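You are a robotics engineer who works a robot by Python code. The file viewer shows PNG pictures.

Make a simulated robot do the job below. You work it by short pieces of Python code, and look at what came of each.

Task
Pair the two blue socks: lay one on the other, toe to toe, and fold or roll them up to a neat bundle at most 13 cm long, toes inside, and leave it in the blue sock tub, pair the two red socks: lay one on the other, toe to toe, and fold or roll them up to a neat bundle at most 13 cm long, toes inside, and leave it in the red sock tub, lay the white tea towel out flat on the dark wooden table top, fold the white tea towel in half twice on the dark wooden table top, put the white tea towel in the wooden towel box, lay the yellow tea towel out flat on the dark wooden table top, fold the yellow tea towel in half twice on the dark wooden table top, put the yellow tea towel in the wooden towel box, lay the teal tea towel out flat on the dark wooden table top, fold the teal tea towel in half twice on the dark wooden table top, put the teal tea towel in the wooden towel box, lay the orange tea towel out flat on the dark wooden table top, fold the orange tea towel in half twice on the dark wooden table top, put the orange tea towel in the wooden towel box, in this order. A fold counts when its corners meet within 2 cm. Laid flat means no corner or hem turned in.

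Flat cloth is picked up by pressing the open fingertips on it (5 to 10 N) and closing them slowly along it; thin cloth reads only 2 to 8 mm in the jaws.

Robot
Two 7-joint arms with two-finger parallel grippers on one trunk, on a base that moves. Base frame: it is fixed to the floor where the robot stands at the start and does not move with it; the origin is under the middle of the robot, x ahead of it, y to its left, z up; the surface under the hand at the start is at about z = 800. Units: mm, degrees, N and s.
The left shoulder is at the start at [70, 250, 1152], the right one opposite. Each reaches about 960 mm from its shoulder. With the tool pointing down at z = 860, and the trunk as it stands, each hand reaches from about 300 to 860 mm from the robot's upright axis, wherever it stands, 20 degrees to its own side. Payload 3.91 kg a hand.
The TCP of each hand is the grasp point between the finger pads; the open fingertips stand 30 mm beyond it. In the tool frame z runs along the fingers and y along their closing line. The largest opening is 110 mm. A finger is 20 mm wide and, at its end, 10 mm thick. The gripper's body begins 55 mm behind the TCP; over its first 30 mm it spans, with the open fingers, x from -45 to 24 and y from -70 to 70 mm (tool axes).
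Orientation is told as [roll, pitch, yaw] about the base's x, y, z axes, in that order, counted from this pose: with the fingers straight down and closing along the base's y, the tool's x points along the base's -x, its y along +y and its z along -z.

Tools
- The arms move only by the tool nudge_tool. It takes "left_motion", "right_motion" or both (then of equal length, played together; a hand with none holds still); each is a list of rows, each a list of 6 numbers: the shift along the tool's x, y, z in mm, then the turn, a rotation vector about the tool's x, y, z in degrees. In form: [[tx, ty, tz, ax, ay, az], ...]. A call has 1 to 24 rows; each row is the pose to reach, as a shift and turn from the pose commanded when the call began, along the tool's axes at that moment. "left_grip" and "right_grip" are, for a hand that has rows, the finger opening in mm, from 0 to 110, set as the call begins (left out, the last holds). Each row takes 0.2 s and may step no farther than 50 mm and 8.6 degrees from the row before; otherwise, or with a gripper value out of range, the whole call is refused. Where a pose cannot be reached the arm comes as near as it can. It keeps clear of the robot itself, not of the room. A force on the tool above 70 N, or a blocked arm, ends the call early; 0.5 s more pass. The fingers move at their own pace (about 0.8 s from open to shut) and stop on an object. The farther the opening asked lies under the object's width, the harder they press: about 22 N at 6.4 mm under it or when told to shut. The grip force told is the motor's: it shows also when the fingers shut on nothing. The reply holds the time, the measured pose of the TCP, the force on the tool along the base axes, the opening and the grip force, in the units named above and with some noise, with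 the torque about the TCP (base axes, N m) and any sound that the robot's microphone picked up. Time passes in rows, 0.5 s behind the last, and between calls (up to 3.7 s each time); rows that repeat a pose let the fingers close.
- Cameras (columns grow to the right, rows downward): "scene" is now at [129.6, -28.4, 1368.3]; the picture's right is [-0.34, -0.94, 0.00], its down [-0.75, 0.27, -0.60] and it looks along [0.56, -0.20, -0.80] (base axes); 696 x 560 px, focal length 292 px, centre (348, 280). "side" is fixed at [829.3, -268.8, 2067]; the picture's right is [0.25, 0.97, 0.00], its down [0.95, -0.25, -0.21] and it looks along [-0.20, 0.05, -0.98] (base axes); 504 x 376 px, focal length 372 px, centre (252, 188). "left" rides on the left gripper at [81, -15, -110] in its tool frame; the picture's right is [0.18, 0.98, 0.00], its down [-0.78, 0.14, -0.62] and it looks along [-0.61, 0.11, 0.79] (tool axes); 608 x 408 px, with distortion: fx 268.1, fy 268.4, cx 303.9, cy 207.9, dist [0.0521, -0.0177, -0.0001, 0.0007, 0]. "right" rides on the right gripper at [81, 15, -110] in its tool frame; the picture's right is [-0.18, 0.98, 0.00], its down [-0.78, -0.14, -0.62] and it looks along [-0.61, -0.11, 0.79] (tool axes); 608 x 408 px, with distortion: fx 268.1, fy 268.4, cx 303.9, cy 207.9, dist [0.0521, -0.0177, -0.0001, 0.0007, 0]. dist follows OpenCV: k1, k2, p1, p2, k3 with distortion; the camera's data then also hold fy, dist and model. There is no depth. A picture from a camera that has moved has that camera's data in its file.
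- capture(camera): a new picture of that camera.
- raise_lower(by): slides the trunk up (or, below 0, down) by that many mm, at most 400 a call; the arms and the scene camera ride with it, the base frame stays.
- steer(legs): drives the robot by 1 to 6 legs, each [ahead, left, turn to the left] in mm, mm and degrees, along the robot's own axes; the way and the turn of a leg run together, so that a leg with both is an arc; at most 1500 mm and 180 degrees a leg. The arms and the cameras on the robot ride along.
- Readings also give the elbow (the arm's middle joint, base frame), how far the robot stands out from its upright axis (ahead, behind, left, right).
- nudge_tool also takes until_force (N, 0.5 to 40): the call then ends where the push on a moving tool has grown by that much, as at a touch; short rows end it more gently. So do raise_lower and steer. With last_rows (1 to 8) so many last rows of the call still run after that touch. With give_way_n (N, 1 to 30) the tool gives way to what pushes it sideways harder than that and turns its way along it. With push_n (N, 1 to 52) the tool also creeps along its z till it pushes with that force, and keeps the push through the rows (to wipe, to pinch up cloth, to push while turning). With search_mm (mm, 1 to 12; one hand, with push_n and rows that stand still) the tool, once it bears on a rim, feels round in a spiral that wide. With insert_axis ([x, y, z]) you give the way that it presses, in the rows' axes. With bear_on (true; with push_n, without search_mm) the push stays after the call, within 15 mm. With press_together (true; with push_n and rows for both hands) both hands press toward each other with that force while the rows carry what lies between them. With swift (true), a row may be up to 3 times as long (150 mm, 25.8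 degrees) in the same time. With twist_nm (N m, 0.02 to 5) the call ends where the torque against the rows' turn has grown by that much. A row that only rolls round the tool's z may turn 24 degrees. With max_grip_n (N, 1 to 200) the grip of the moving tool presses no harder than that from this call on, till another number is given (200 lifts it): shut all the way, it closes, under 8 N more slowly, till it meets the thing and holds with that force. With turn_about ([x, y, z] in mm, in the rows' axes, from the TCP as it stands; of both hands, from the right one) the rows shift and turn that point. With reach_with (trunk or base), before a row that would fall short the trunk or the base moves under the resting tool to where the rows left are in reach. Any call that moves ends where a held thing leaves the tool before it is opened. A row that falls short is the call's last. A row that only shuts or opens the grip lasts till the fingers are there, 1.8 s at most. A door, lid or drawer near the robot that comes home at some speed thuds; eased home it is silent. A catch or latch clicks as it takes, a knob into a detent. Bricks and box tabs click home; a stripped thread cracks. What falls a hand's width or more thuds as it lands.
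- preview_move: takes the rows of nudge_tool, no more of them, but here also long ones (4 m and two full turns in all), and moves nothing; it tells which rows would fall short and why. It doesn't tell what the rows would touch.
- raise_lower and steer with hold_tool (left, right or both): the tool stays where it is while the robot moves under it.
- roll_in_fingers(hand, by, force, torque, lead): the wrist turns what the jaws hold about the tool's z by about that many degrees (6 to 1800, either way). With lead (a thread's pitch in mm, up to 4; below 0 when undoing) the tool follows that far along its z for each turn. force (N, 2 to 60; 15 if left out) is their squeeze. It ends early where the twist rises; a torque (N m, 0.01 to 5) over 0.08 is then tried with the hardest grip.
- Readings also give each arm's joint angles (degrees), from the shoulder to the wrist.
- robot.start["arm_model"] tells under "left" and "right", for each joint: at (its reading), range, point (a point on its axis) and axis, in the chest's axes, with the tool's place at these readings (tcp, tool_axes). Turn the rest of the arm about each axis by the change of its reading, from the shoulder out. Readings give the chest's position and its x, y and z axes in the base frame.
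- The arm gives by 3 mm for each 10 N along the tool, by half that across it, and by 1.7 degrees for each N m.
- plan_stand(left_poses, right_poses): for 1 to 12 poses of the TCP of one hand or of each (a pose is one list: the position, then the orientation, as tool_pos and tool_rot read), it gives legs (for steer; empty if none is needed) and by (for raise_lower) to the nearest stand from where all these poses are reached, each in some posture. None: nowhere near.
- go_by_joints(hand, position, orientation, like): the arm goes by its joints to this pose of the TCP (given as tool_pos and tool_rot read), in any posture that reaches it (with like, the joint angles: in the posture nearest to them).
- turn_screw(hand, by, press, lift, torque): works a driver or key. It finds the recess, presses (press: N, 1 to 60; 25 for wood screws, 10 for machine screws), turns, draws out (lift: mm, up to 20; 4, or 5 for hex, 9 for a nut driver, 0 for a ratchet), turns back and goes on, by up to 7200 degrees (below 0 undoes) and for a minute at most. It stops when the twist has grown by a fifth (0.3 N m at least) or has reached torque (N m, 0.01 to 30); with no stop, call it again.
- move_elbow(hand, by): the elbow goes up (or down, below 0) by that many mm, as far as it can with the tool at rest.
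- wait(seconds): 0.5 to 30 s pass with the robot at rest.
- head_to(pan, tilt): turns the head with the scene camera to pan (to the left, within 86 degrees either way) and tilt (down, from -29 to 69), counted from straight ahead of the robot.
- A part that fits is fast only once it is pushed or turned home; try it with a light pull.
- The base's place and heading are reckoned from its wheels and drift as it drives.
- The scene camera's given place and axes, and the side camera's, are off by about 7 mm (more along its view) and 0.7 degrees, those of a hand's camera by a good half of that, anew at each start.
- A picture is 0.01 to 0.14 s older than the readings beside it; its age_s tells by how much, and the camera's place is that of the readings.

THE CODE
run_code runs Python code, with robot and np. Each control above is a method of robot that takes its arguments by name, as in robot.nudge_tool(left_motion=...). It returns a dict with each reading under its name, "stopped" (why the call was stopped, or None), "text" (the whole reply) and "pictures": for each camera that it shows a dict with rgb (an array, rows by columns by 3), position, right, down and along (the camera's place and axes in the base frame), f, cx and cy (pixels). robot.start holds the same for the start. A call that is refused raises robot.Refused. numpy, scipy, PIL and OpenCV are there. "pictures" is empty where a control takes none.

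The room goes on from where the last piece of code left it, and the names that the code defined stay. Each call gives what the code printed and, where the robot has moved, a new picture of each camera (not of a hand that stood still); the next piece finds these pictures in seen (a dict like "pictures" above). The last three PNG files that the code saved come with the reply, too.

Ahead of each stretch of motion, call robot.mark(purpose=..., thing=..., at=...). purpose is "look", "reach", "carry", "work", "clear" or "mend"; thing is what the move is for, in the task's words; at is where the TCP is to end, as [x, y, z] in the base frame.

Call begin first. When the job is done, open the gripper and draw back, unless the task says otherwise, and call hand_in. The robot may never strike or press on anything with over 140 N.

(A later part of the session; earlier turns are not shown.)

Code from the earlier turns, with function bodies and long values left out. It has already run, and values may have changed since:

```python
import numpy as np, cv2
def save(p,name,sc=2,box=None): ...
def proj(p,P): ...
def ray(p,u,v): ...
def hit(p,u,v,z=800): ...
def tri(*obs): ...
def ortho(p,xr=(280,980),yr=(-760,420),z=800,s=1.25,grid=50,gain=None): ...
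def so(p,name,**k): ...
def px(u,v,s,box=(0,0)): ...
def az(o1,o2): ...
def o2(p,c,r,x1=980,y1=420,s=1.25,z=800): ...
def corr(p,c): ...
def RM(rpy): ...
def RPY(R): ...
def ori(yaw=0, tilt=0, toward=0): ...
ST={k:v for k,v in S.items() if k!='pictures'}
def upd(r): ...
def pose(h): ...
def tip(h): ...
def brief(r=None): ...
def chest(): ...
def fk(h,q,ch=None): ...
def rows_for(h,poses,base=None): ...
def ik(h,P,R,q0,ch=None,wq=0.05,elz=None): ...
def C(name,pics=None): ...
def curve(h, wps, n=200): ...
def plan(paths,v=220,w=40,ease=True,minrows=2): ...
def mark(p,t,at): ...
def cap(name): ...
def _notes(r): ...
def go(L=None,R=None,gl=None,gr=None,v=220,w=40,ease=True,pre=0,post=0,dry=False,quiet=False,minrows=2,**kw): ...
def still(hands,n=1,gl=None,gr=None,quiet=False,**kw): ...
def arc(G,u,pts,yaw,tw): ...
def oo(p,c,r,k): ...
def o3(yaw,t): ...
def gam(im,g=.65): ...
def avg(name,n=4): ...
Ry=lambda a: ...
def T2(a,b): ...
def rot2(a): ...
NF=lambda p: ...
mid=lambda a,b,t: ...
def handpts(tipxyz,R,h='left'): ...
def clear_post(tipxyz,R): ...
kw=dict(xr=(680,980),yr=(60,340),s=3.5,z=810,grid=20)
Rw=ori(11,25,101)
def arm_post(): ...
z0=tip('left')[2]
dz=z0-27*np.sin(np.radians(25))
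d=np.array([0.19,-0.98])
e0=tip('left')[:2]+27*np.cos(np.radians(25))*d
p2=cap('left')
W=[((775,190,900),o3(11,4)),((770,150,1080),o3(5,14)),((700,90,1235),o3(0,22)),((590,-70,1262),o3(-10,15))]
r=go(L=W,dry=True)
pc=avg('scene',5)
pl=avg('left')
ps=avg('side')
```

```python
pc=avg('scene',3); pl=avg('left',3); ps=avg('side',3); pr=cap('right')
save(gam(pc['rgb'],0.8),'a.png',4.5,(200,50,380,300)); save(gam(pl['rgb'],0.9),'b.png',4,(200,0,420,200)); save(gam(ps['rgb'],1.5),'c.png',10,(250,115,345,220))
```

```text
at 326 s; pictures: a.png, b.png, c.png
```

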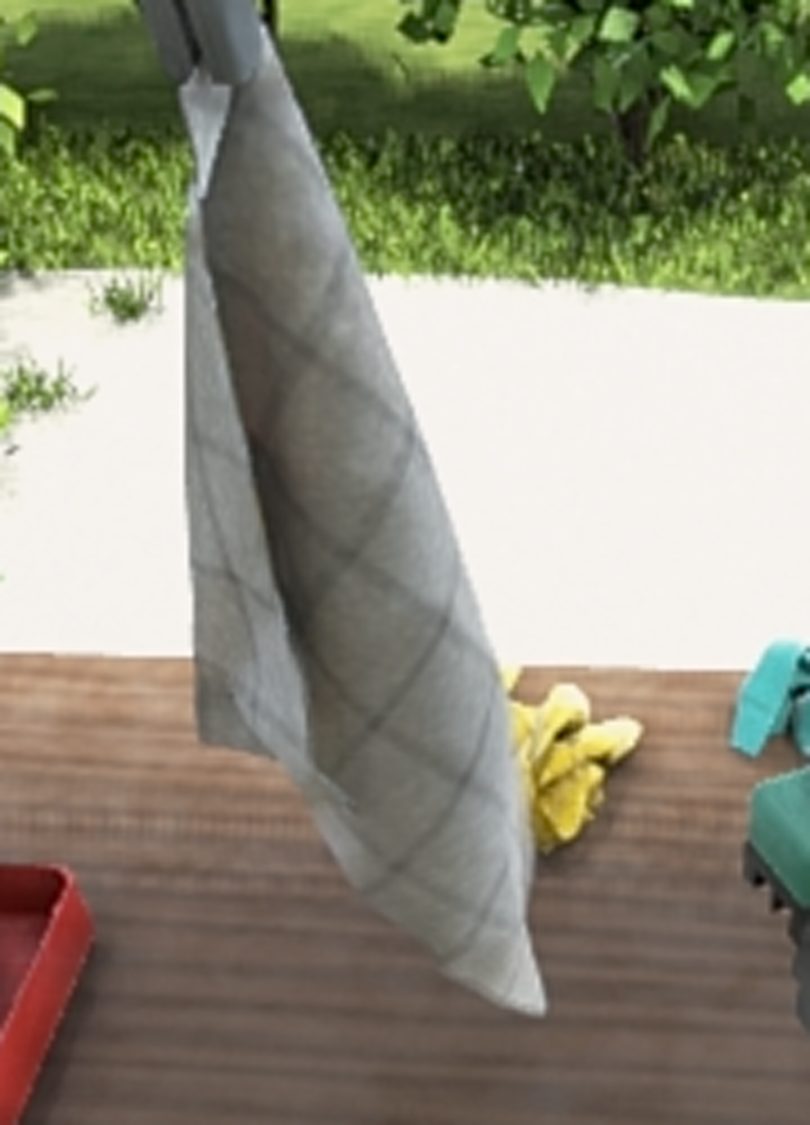

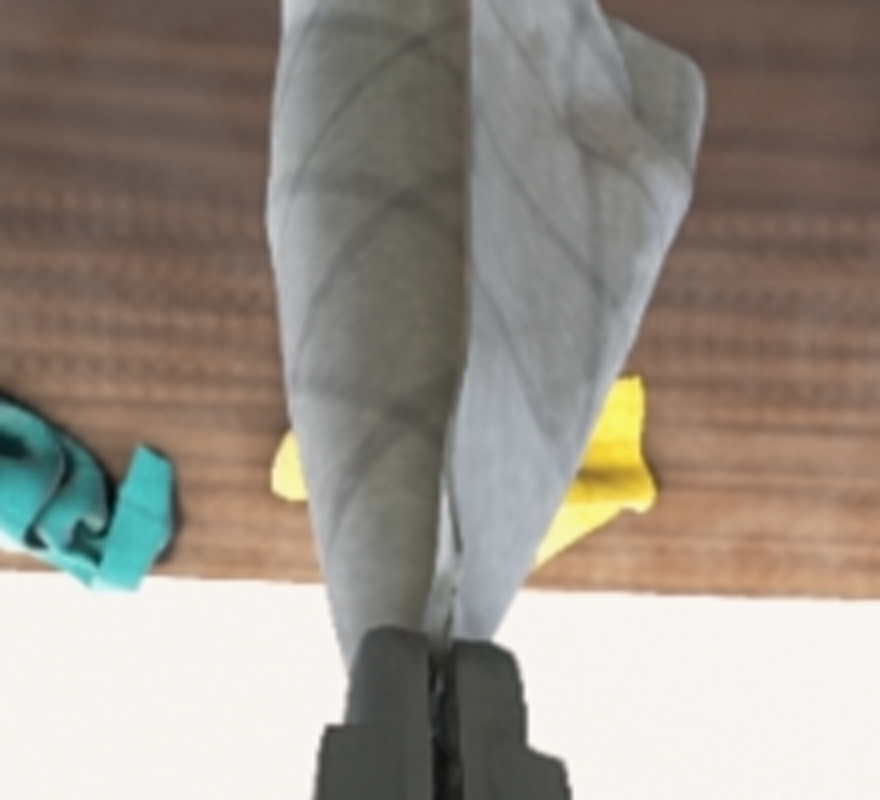

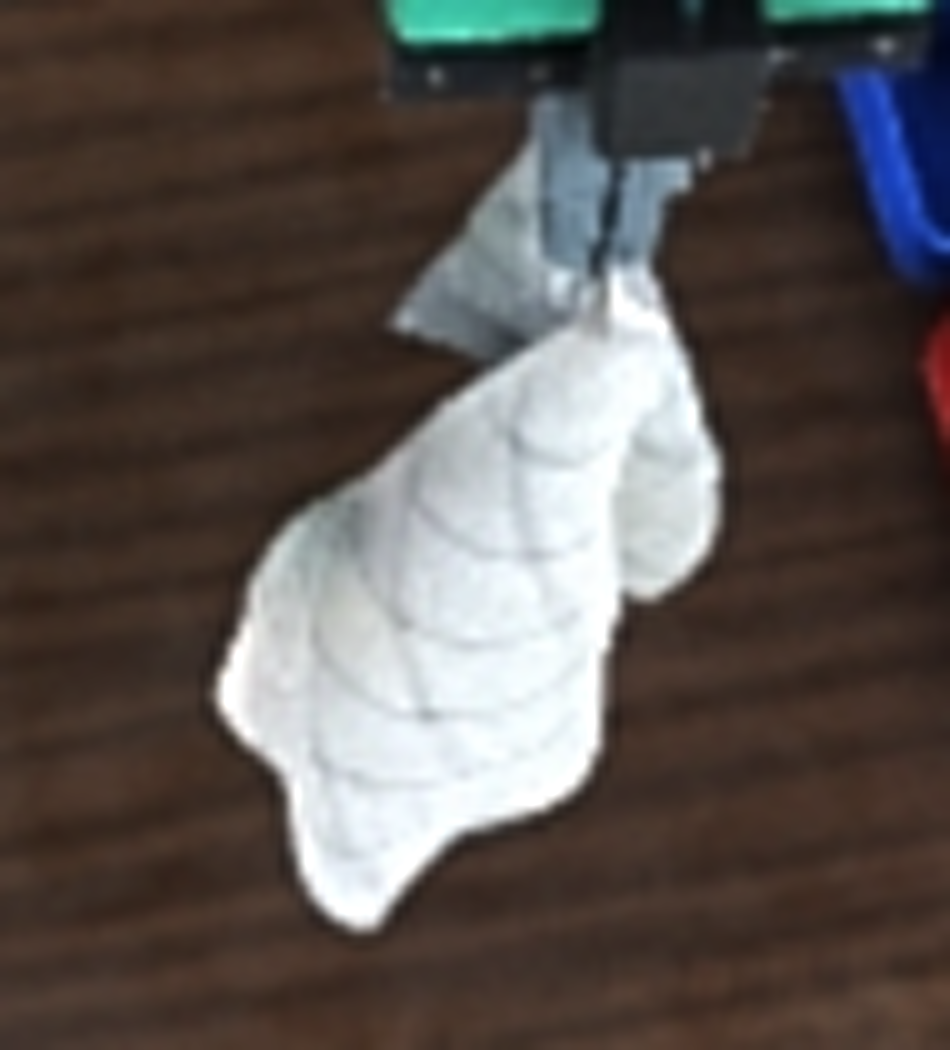

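```python
S=lambda u,v:(pc,*px(u,v,4.5,(200,50))); D=lambda u,v:(ps,*px(u,v,10,(250,115)))
print('C2',tri(S(355,808),D(388,325)))
for d in [(365,930),(218,690),(590,780)]: print('low',tri(S(545,1015),D(*d)))
print('left lobe',tri(S(200,740),D(650,598)))
for s in [(232,690),(310,770),(200,200)]:
    print(s,[hit(pc,*S(*s)[1:],z).round().tolist() for z in (950,1000,1050,1200)])
print(tip('left'))
```

```text
C2 (array([ 529.1,  -80.3, 1030.4]), [1.46491762823699, 1.4649176282369925])
low (array([ 664.1, -114.2,  749. ]), [13.055829668051683, 13.05582966805168])
low (array([ 584.2, -138.3,  841.5]), [0.3139285099576261, 0.31392850995766114])
low (array([635.9, -75.2, 796.4]), [57.513849951052286, 57.513849951052286])
left lobe (array([615.9,  -6.1, 993.2]), [16.603291085011172, 16.603291085011115])
(232, 690) [[715.0, 29.0, 950.0], [646.0, 2.0, 1000.0], [577.0, -25.0, 1050.0], [371.0, -106.0, 1200.0]]
(310, 770) [[650.0, -24.0, 950.0], [589.0, -45.0, 1000.0], [528.0, -65.0, 1050.0], [345.0, -128.0, 1200.0]]
(200, 200) [[1411.0, 205.0, 950.0], [1260.0, 157.0, 1000.0], [1108.0, 110.0, 1050.0], [655.0, -34.0, 1200.0]]
[ 588.1  -67.4 1260. ]
at 326 s; pictures: none, as the robot has not moved
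```

```python
import cv2
from PIL import Image
def crop(p,box,s,g=1.0):
    im=gam(p['rgb'],g)[box[1]:box[3],box[0]:box[2]]
    return cv2.resize(np.ascontiguousarray(im),None,fx=s,fy=s,interpolation=cv2.INTER_CUBIC)
def tocrop(p,P,box,s):
    u,v=proj(p,np.array(P,float))[:2]; return (int(round((u+0.5-box[0])*s)),int(round((v+0.5-box[1])*s)))
def epi(img,p,box,s,src,zs,col):
    q=[tocrop(p,hit(src[0],src[1],src[2],z),box,s) for z in zs]
    for a,b in zip(q[:-1],q[1:]): cv2.line(img,a,b,col,1)
    for a,z in zip(q,zs): cv2.circle(img,a,2,col,-1); cv2.putText(img,str(z),(a[0]+3,a[1]),0,0.35,col,1)
box=(225,140,330,285); img=crop(pc,box,8,0.8)
for src,col in [(D(388,325),(255,0,0)),(D(460,235),(0,160,0)),(D(535,140),(0,0,255)),(D(490,360),(255,0,255)),(D(650,598),(0,200,200)),(D(720,480),(255,128,0))]:
    epi(img,pc,box,8,src,list(range(940,1140,20)),col)
Image.fromarray(img).save('a.png')
```

```text
at 326 s; pictures: a.png
```

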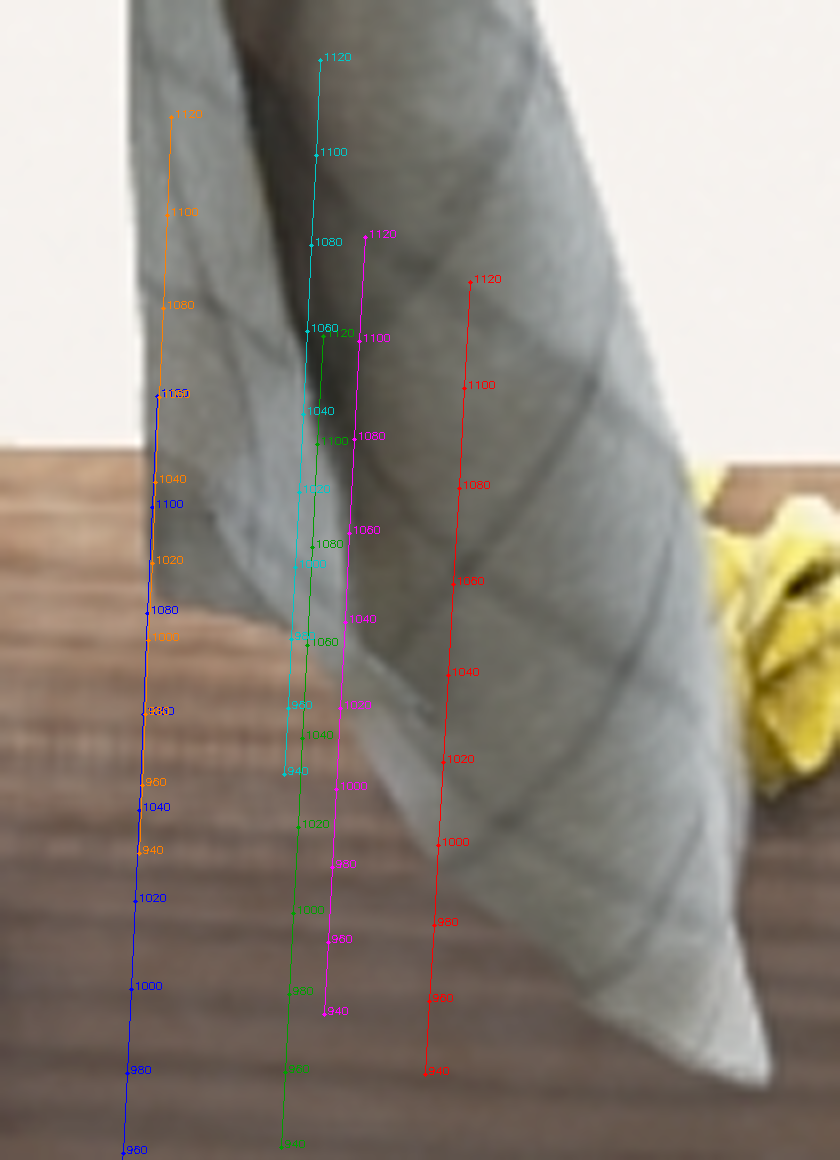

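```python
def frame(zt,xt):
    z=np.array(zt,float); z/=np.linalg.norm(z); x=np.array(xt,float); x-=z*(x@z); x/=np.linalg.norm(x); return np.column_stack([x,np.cross(z,x),z])
print(np.round(pose('right')[1],2) if isinstance(pose('right'),tuple) else pose('right'))
Rc=frame((0.15,0.98,0.0),(0.8,0,-0.6))
q0=np.array(ST['right_joint angles'])
for el in (1150,1050):
    q,e,pts=ik('right',np.array([529,-80,1030.])-30*Rc[:,2],Rc,q0,elz=el); print(q.round(),e,pts[3].round())
W=[((512,-250,975),frame((0.25,0.65,-0.7),(0.1,-0.75,-0.65))),((513,-185,1025),Rc)]
r=go(R=W,dry=True); print(r['text'][:400])
r=go(R=W+[((531,-62,1035),Rc)],dry=True); print(r['text'][:400])
```

```text
[[-0.9 -0.4 -0. ]
 [-0.4  0.9  0. ]
 [ 0.   0.  -1. ]]
[  91.   32. -110.  112.   82.   18.  -52.] 0.2822785920447164 [ 422. -640. 1149.]
[ 73.  34. -89. 112.  20.   4.   1.] 0.24279807042294274 [ 399. -654. 1051.]
18 rows; every row is in reach
every row is in reach
23 rows; every row is in reach
every row is in reach
at 326 s; pictures: scene, side
```

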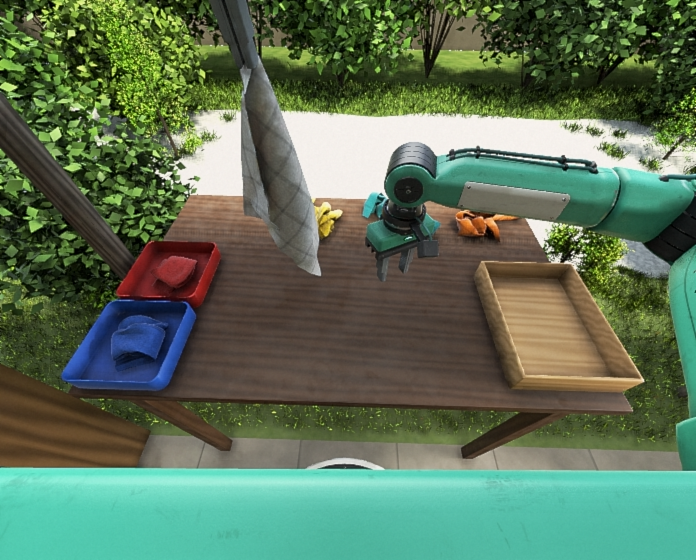

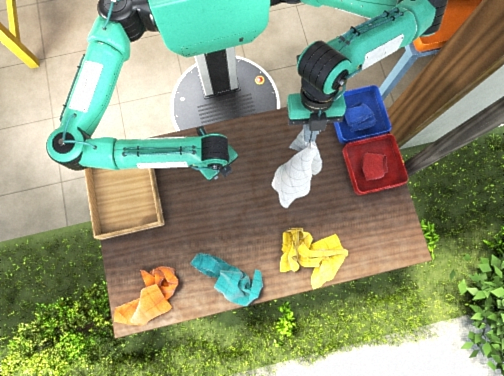

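```python
mark('reach','white tea towel',(531,-62,1035))
go(R=W,gr=50,v=200,w=60)
pc=avg('scene',3); pr=avg('right',3); ps=avg('side',3)
save(gam(pr['rgb'],0.9),'a.png',2); save(gam(pc['rgb'],0.8),'b.png',6,(220,130,420,300)); save(gam(ps['rgb'],1.5),'c.png',8,(220,105,345,220))
```

```text
t 330.7 stopped None
  left tcp [ 580.7  -65.2 1289.1] tip [ 588.4  -66.7 1260.1] rot [ -0.1 -15.2 -10.3] F [ 0.3  0.  -0.3] w 2.3 g 22.6 
      q [ 120.4   32.2  -82.8   90.9  104.9 -102.4   51.7] el [ 370.9  248.  1329.9]
  right tcp [ 507.8 -213.5 1024.9] tip [ 512.4 -183.9 1024.7] rot [-89.6 -37.3 170.9] F [ 1.7 -0.4  1.1] w 50.2 g 0.0 
      q [  47.3   44.6  -58.6  119.1  119.6  -21.8 -106.9] el [ 294.9 -717.2  957.9]
at 331 s; pictures: scene, right, side, a.png, b.png, c.png
```

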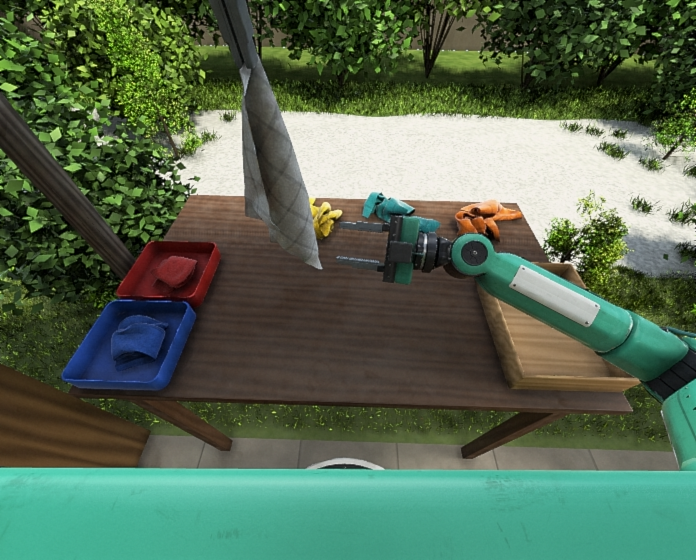

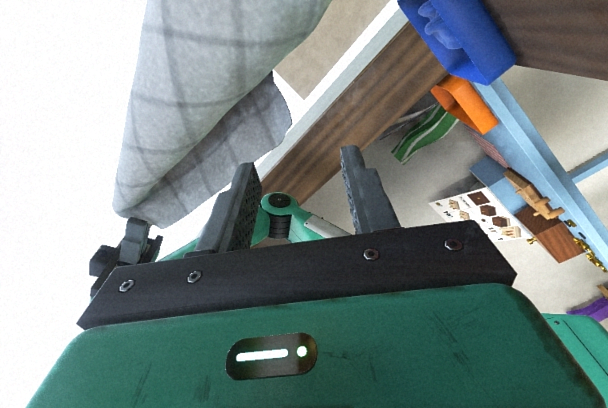

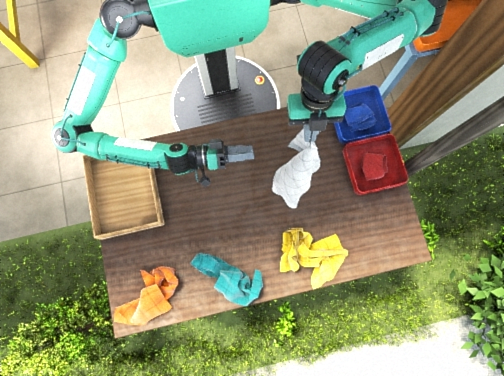

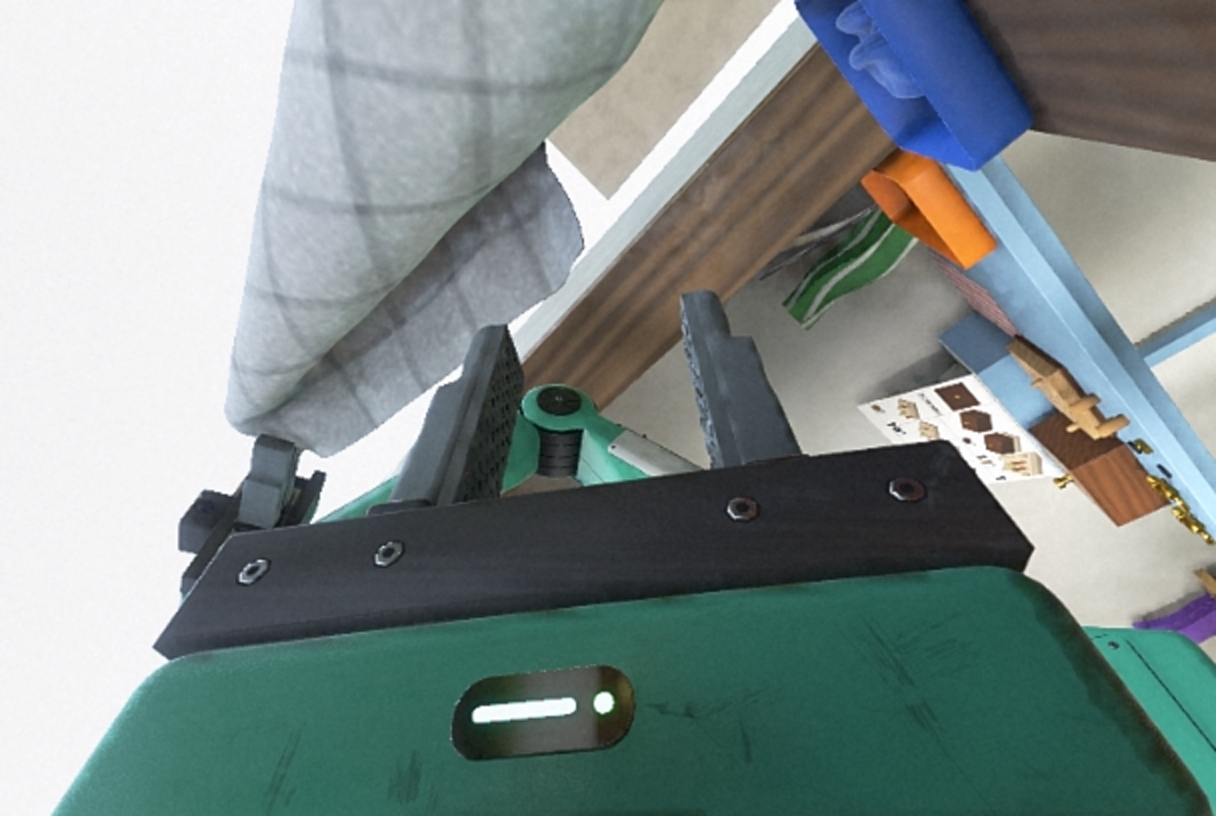

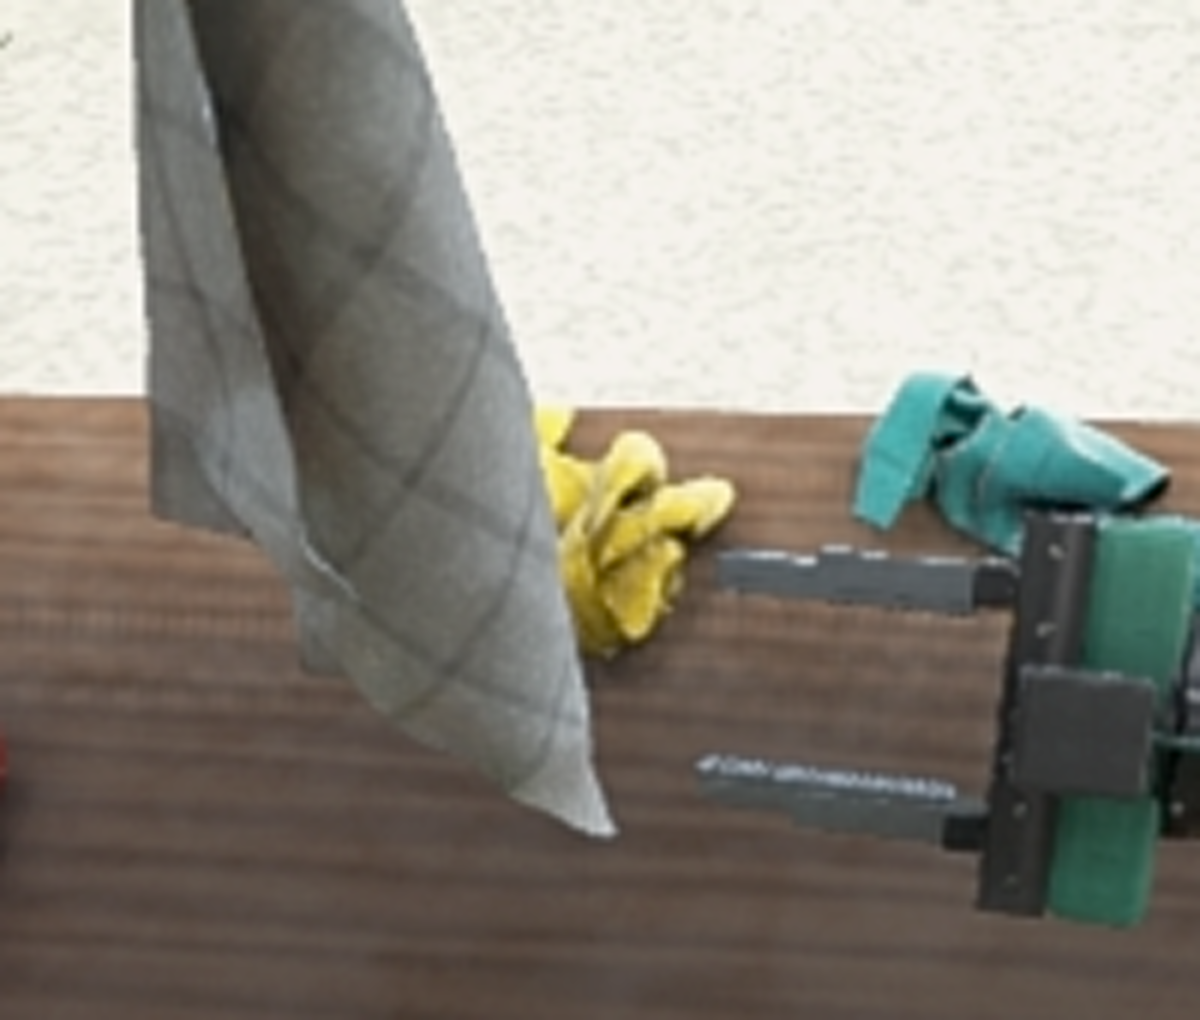

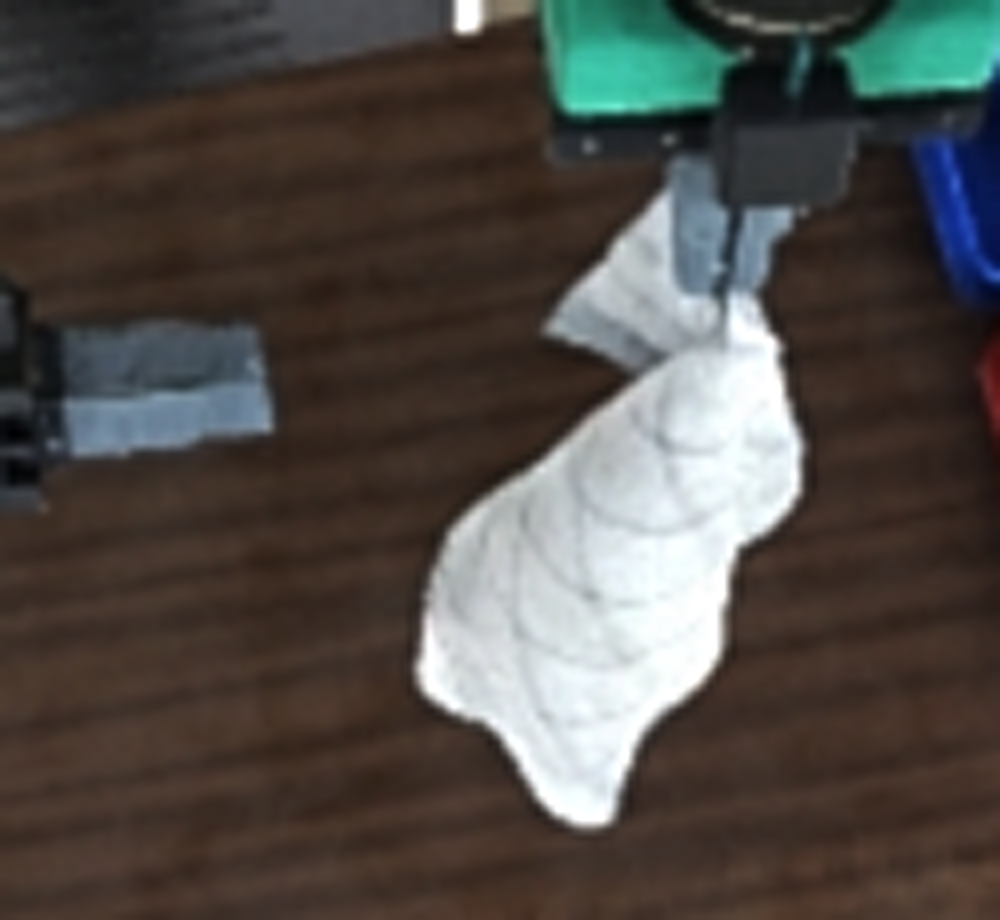

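```python
S=lambda u,v:(pc,*px(u,v,6,(220,130))); D=lambda u,v:(ps,*px(u,v,8,(220,105)))
c2=tri(S(358,600),D(543,330)); print(c2)
box=(100,20,340,240); img=crop(pr,box,4.5,0.9)
for src,col in [(S(358,600),(255,0,0)),(S(300,540),(0,160,0)),(S(205,460),(0,0,255)),(S(155,515),(255,0,255))]:
    epi(img,pr,box,4.5,src,list(range(980,1120,10)),col)
for src,col in [(D(543,330),(255,128,0)),(D(668,190),(0,200,200))]:
    epi(img,pr,box,4.5,src,list(range(980,1260,20)),col)
Image.fromarray(img).save('a.png')
```

```text
(array([ 525.5,  -82.5, 1032.5]), [1.197580382018552, 1.1975803820185436])
at 331 s; pictures: a.png
```

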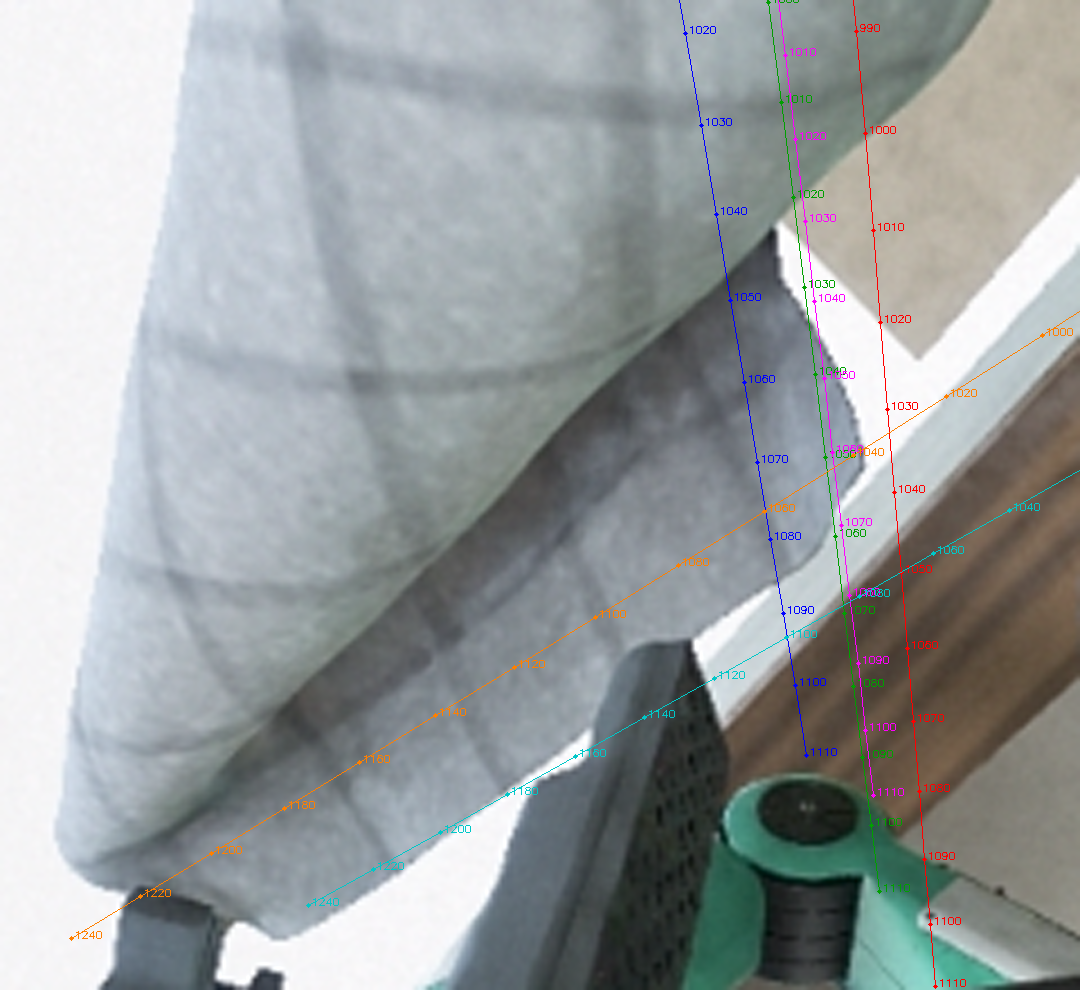

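```python
go(R=[((524,-100,1042),Rc),((531,-58,1048),Rc)],gr=42,v=130)
pc=avg('scene',3); pr=avg('right',3); ps=avg('side',3)
save(gam(pr['rgb'],0.8),'a.png',4,(170,40,440,260)); save(gam(pc['rgb'],0.8),'b.png',8,(220,160,370,290)); save(gam(ps['rgb'],1.5),'c.png',8,(220,105,345,220))
```

```text
t 333.0 stopped None
  left tcp [ 580.7  -64.7 1289. ] tip [ 588.4  -66.1 1260. ] rot [ -0.1 -15.2 -10.2] F [ 0.2  0.2 -0.3] w 2.3 g 21.7 
      q [ 120.4   32.2  -82.8   91.   104.9 -102.4   51.8] el [ 370.9  248.  1329.9]
  right tcp [ 527.2  -88.3 1049.1] tip [ 531.7  -58.6 1049.3] rot [-90.5 -37.1 171.6] F [ 1.8 -0.5  0.9] w 42.1 g 0.1 
      q [ 68.9  30.5 -81.  111.2 106.3  -5.  -86.9] el [ 402.1 -634.9 1025.9]
at 334 s; pictures: scene, right, side, a.png, b.png, c.png
```

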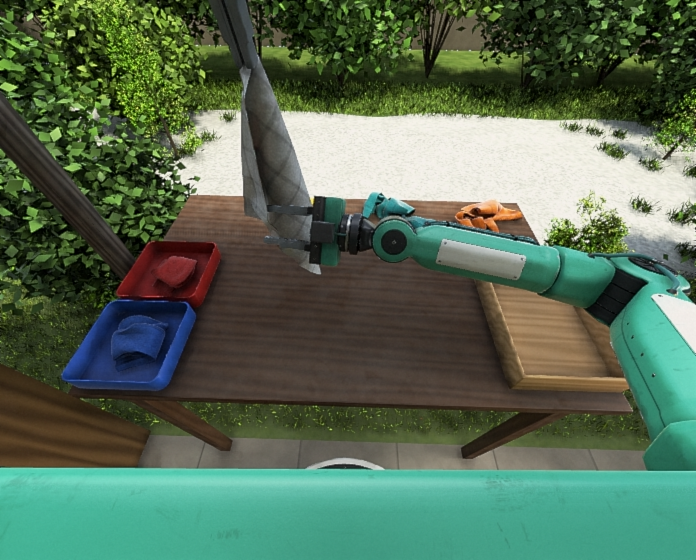

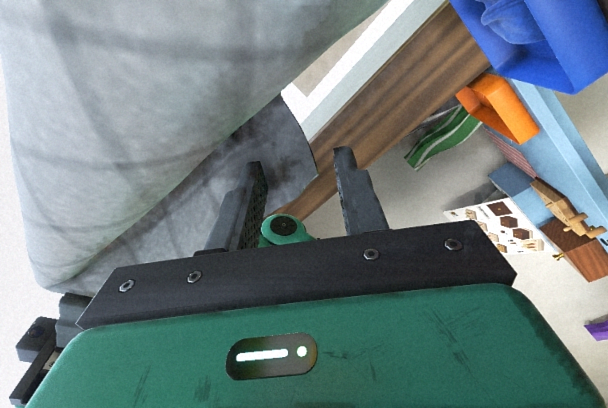

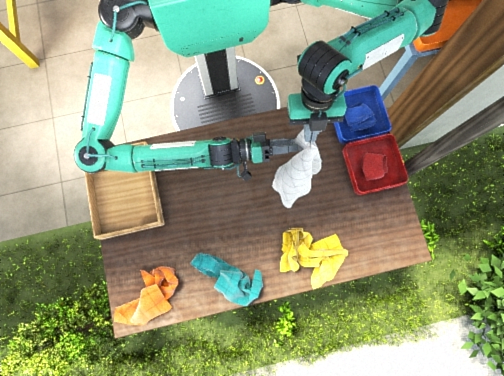

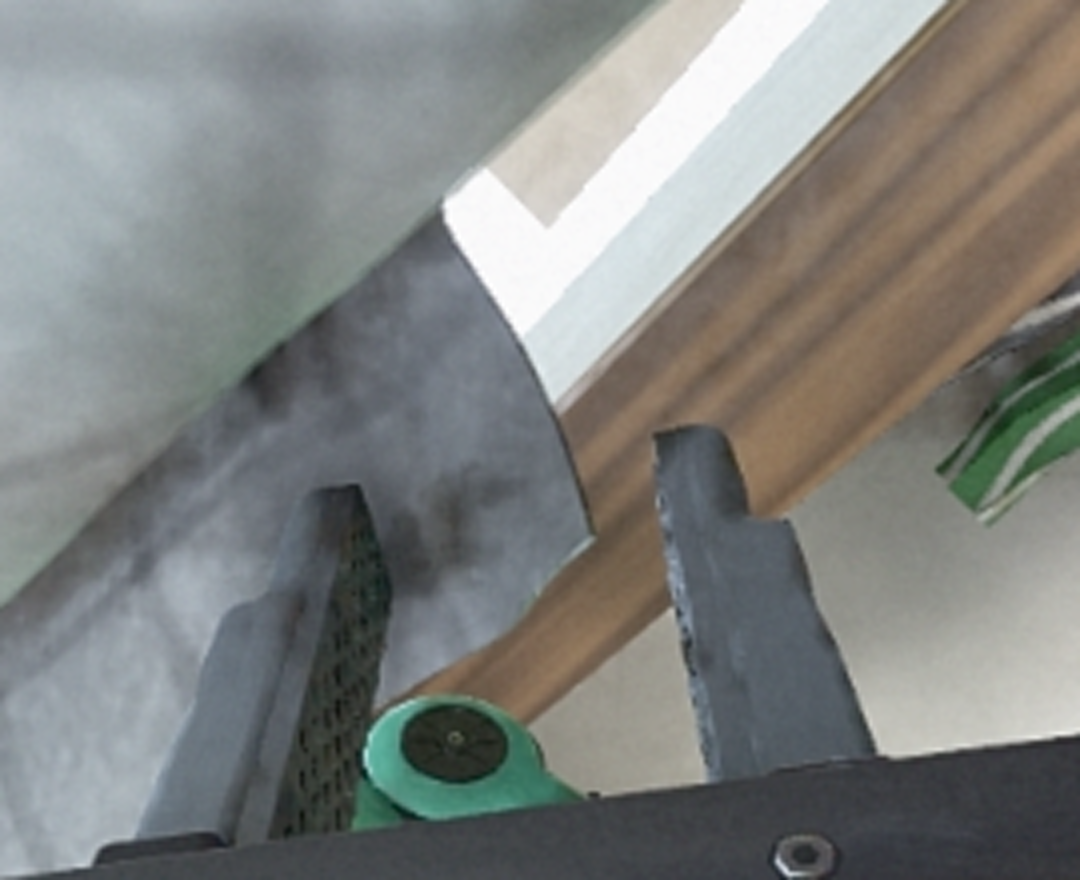

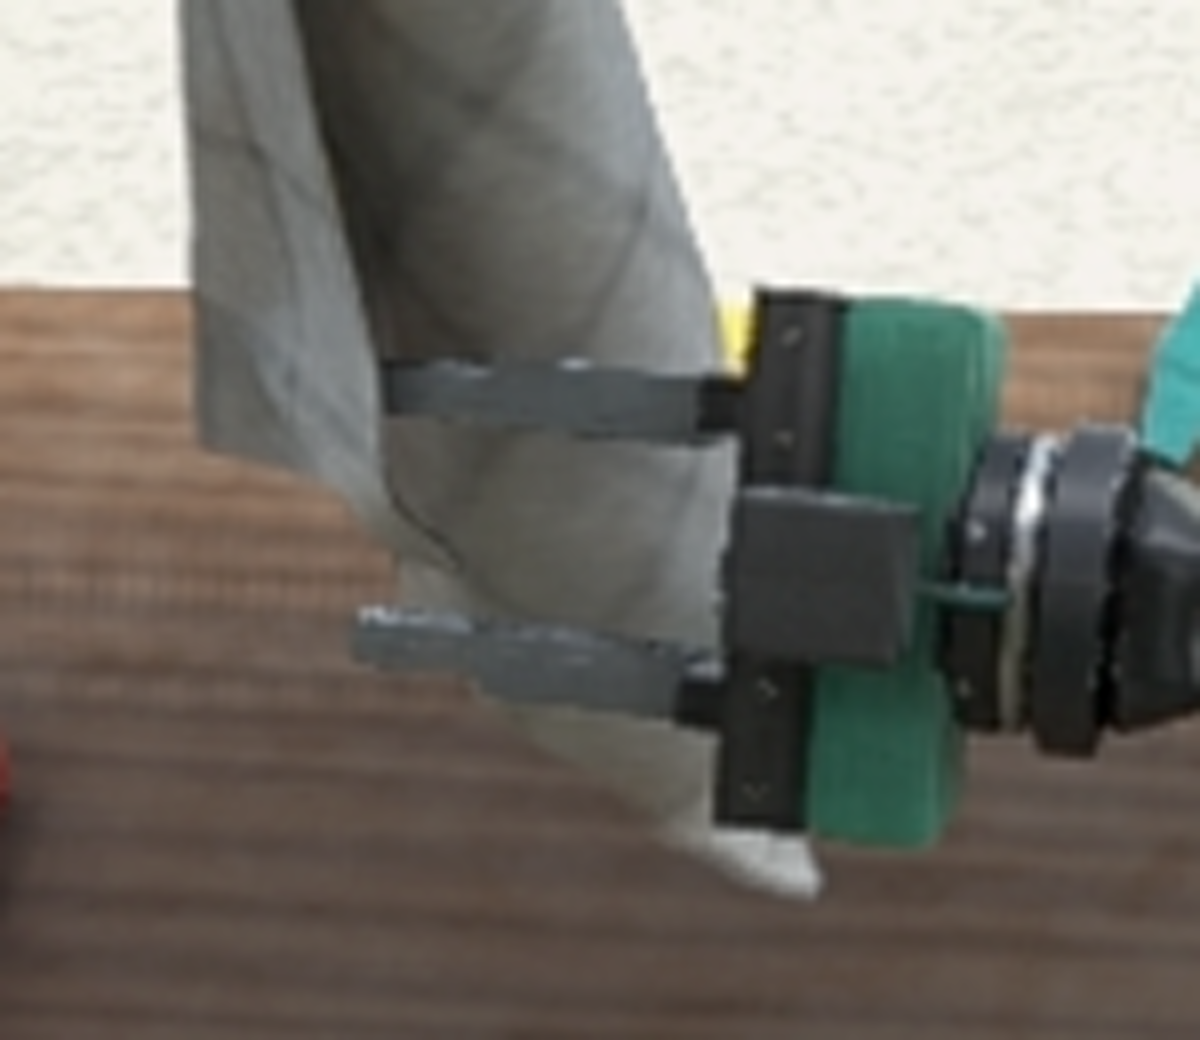

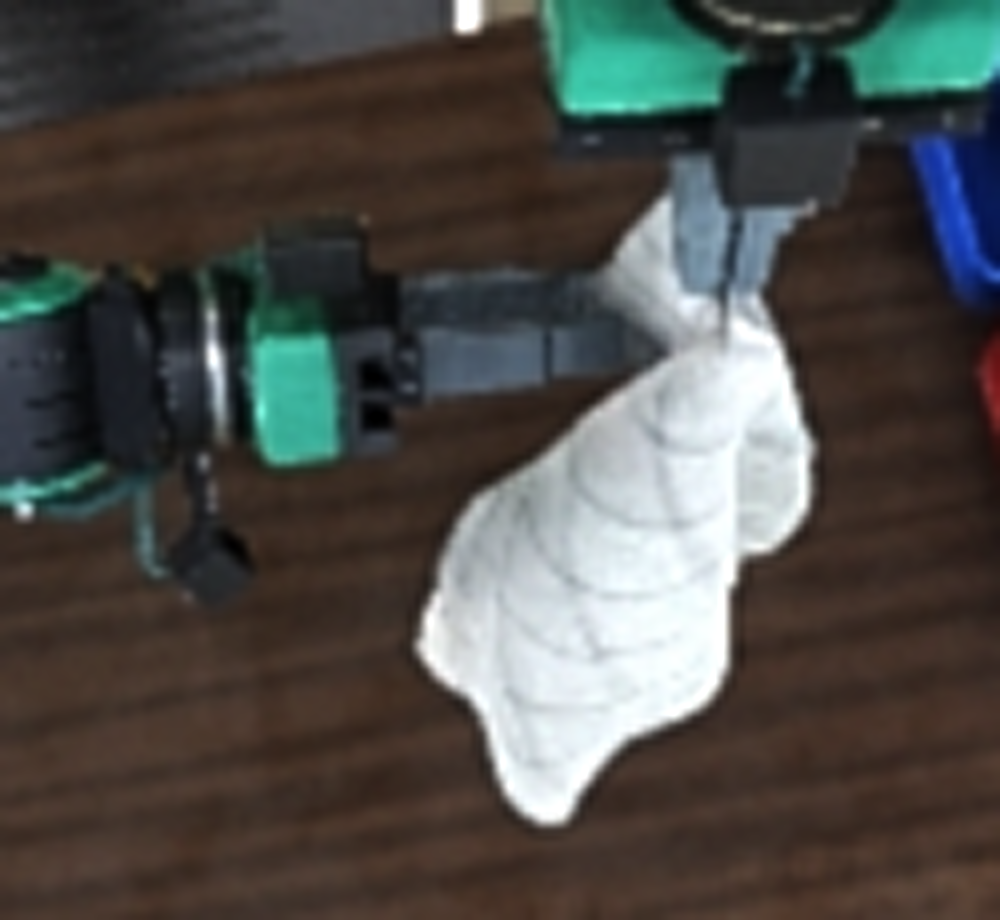

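```python
c2,res=tri((pc,*px(465,572,8,(220,160))),(pr,*px(595,538,4,(170,40))))
Rr=pose('right')[1]; loc=Rr.T@(c2-tip('right')); print(c2,res,loc)
if -30<loc[2]<-15 and abs(loc[0])<9:
    still(['right'],1,gr=0)
    pc=cap('scene'); pr=cap('right')
    save(gam(pr['rgb'],0.8),'a.png',4,(170,40,440,260)); save(gam(pc['rgb'],0.8),'b.png',8,(220,160,370,290))
```

```text
[ 523.7  -79.  1035.4] [3.202741673700968, 3.2027416737010608] [  4.5  13.9 -21.5]
t 334.9 stopped None
  left tcp [ 580.7  -64.7 1288.7] tip [ 588.4  -66.2 1259.7] rot [ -0.1 -15.2 -10.3] F [ 0.1  0.3 -1.1] w 2.3 g 22.4 
      q [ 120.3   32.2  -82.8   91.   104.9 -102.3   51.8] el [ 370.9  248.  1329.9]
  right tcp [ 526.8  -88.6 1048.7] tip [ 531.3  -58.9 1048.9] rot [-90.5 -37.2 171.7] F [ 2.3 -0.7  1.8] w 2.1 g 22.5 
      q [ 68.6  30.5 -80.8 111.3 106.3  -5.2 -87. ] el [ 402.1 -635.1 1024.9]
at 336 s; pictures: scene, right, side, a.png, b.png
```

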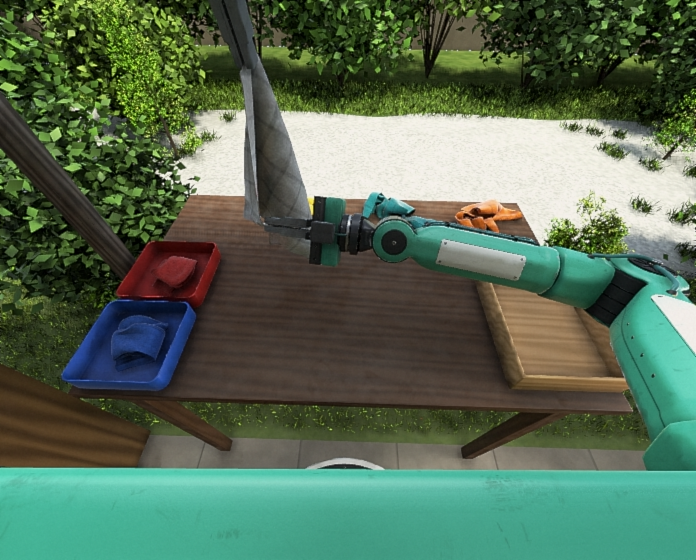

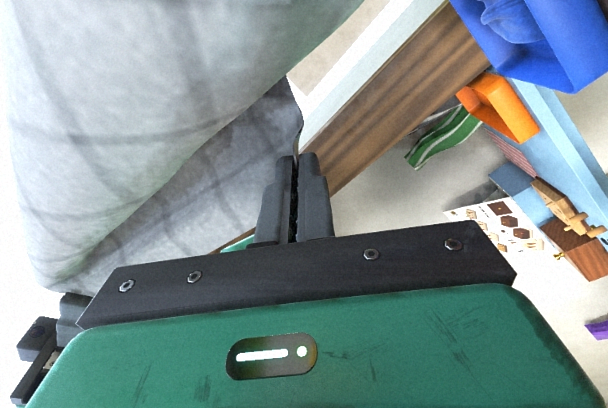

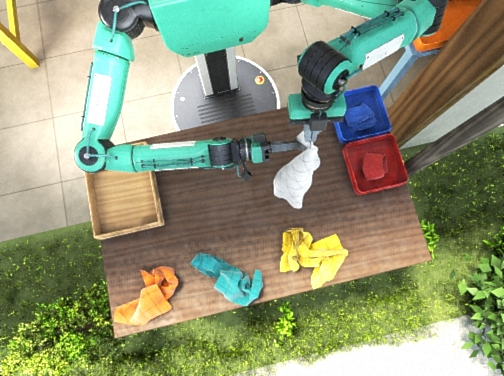

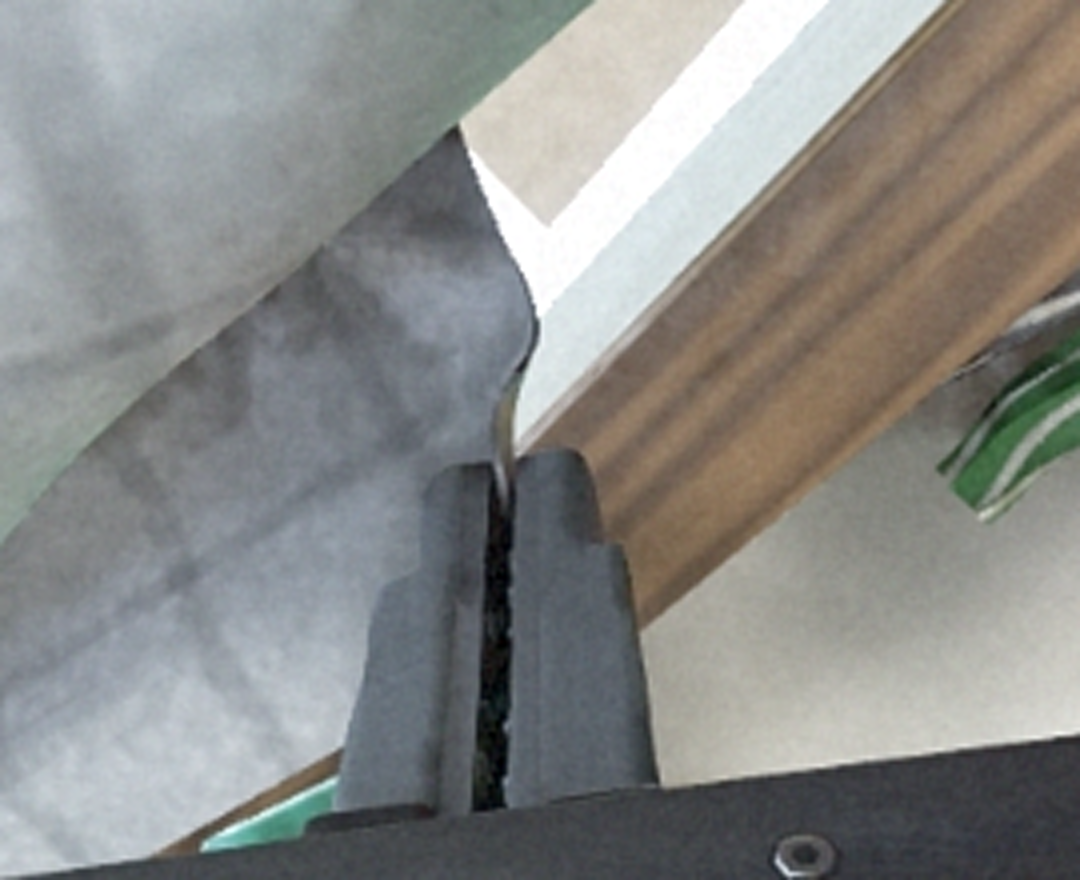

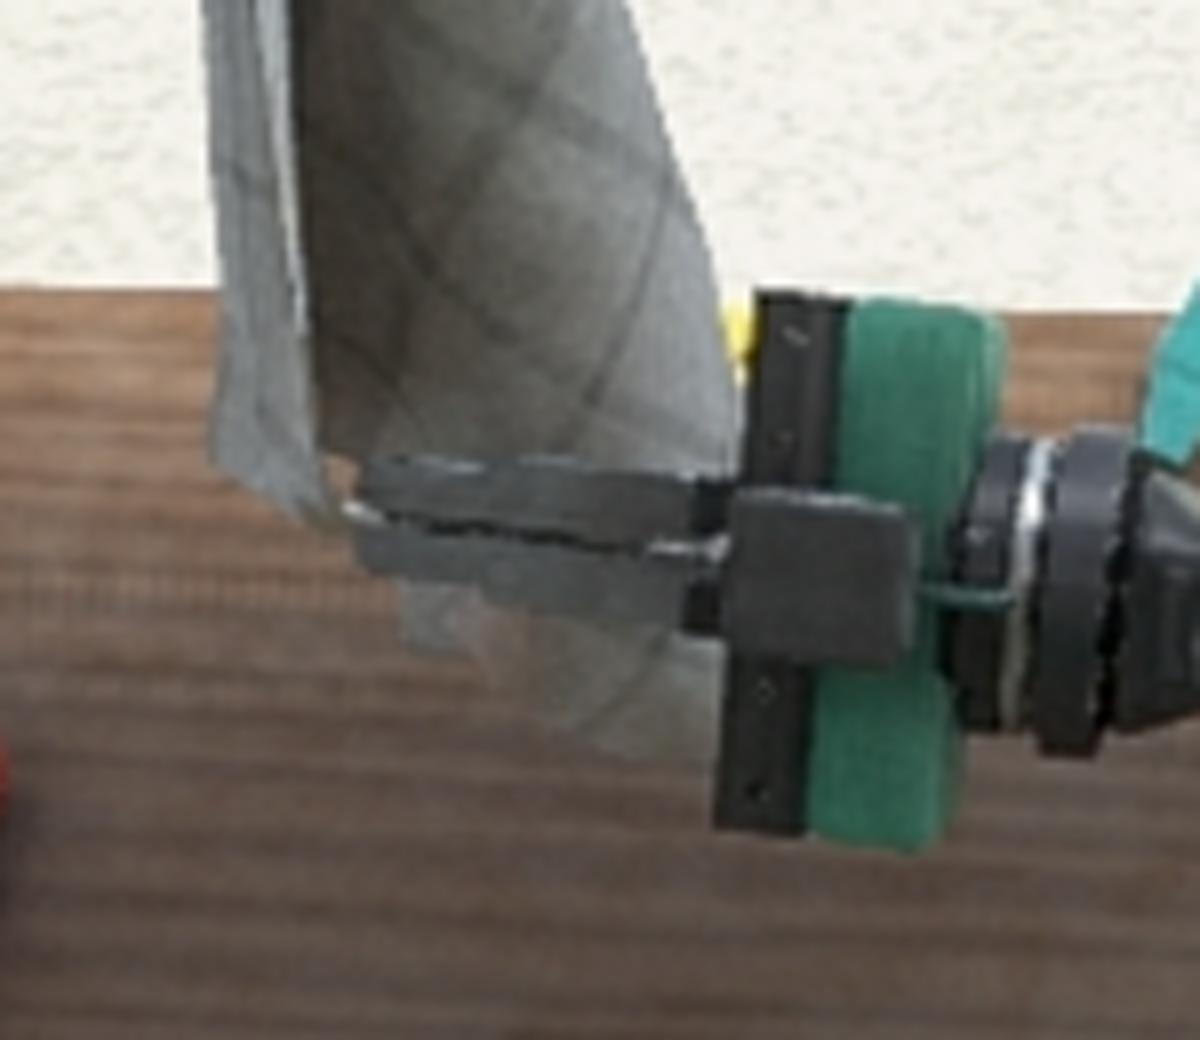

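```python
print(ST['chest position'],ST['chest axes'])
def ikz(h,tipp,R,q0,dz=0,elz=None):
    q,e,pts=ik(h,np.array(tipp,float)-30*R[:,2]-[0,0,dz],R,np.array(q0,float),elz=None if elz is None else elz-dz); return q.round(),round(e,1),(pts[3]+[0,0,dz]).round()
def lean(R,deg,az):  # turn so that the tips swing toward azimuth az
    from scipy.spatial.transform import Rotation as Ro
    a=np.radians(az); return Ro.from_rotvec(np.radians(deg)*np.array([np.sin(a),-np.cos(a),0])).as_matrix()@R
HL=o3(78,-32); HR=o3(90,24)
print(lean(np.eye(3)*[-1,1,-1],30,0)[:,2])
qL=[100,30,-90,100,90,-80,140]; qR=[100,30,-90,100,90,-80,-40]
for P,t in [((620,1215),0),((720,1190),0),((550,1000),15),((355,815),42)]:
    print(P,ikz('left',(P[0],-65,P[1]),lean(HL,t,0),qL,100),ikz('right',(P[0],-275,P[1]),lean(HR,t,0),qR,100))
```

```text
[5.2, -198.1, 1151.0] [[1.0, -0.0004, -0.0041], [0.0004, 1.0, -0.0002], [0.0041, 0.0002, 1.0]]
[ 0.5  0.  -0.9]
(620, 1215) (array([ 96.,  40., -76.,  86., 119., -88., 129.]), 0.0, array([ 390.,  293., 1288.])) (array([100.,  34., -81.,  89., 112., -85., -32.]), 0.0, array([ 408., -652., 1317.]))
(720, 1190) (array([ 94.,  28., -76.,  61., 115., -93., 115.]), 0.1, array([ 432.,  224., 1279.])) (array([ 97.,  24., -80.,  66., 108., -87., -46.]), 0.0, array([ 441., -591., 1301.]))
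(550, 1000) (array([ 82.,  53., -90., 113.,  94., -56., 130.]), 0.0, array([ 326.,  360., 1215.])) (array([ 83.,  44., -91., 117.,  76., -60., -18.]), 0.0, array([ 369., -711., 1216.]))
(355, 815) (array([ 36.,  62., -95., 135.,  -5., -42., 170.]), 0.2, array([ 192.,  397., 1084.])) (array([  40.,   47., -104.,  135.,  -16.,  -65.,   11.]), 0.1, array([ 252., -728., 1031.]))
at 336 s; pictures: none, as the robot has not moved
```

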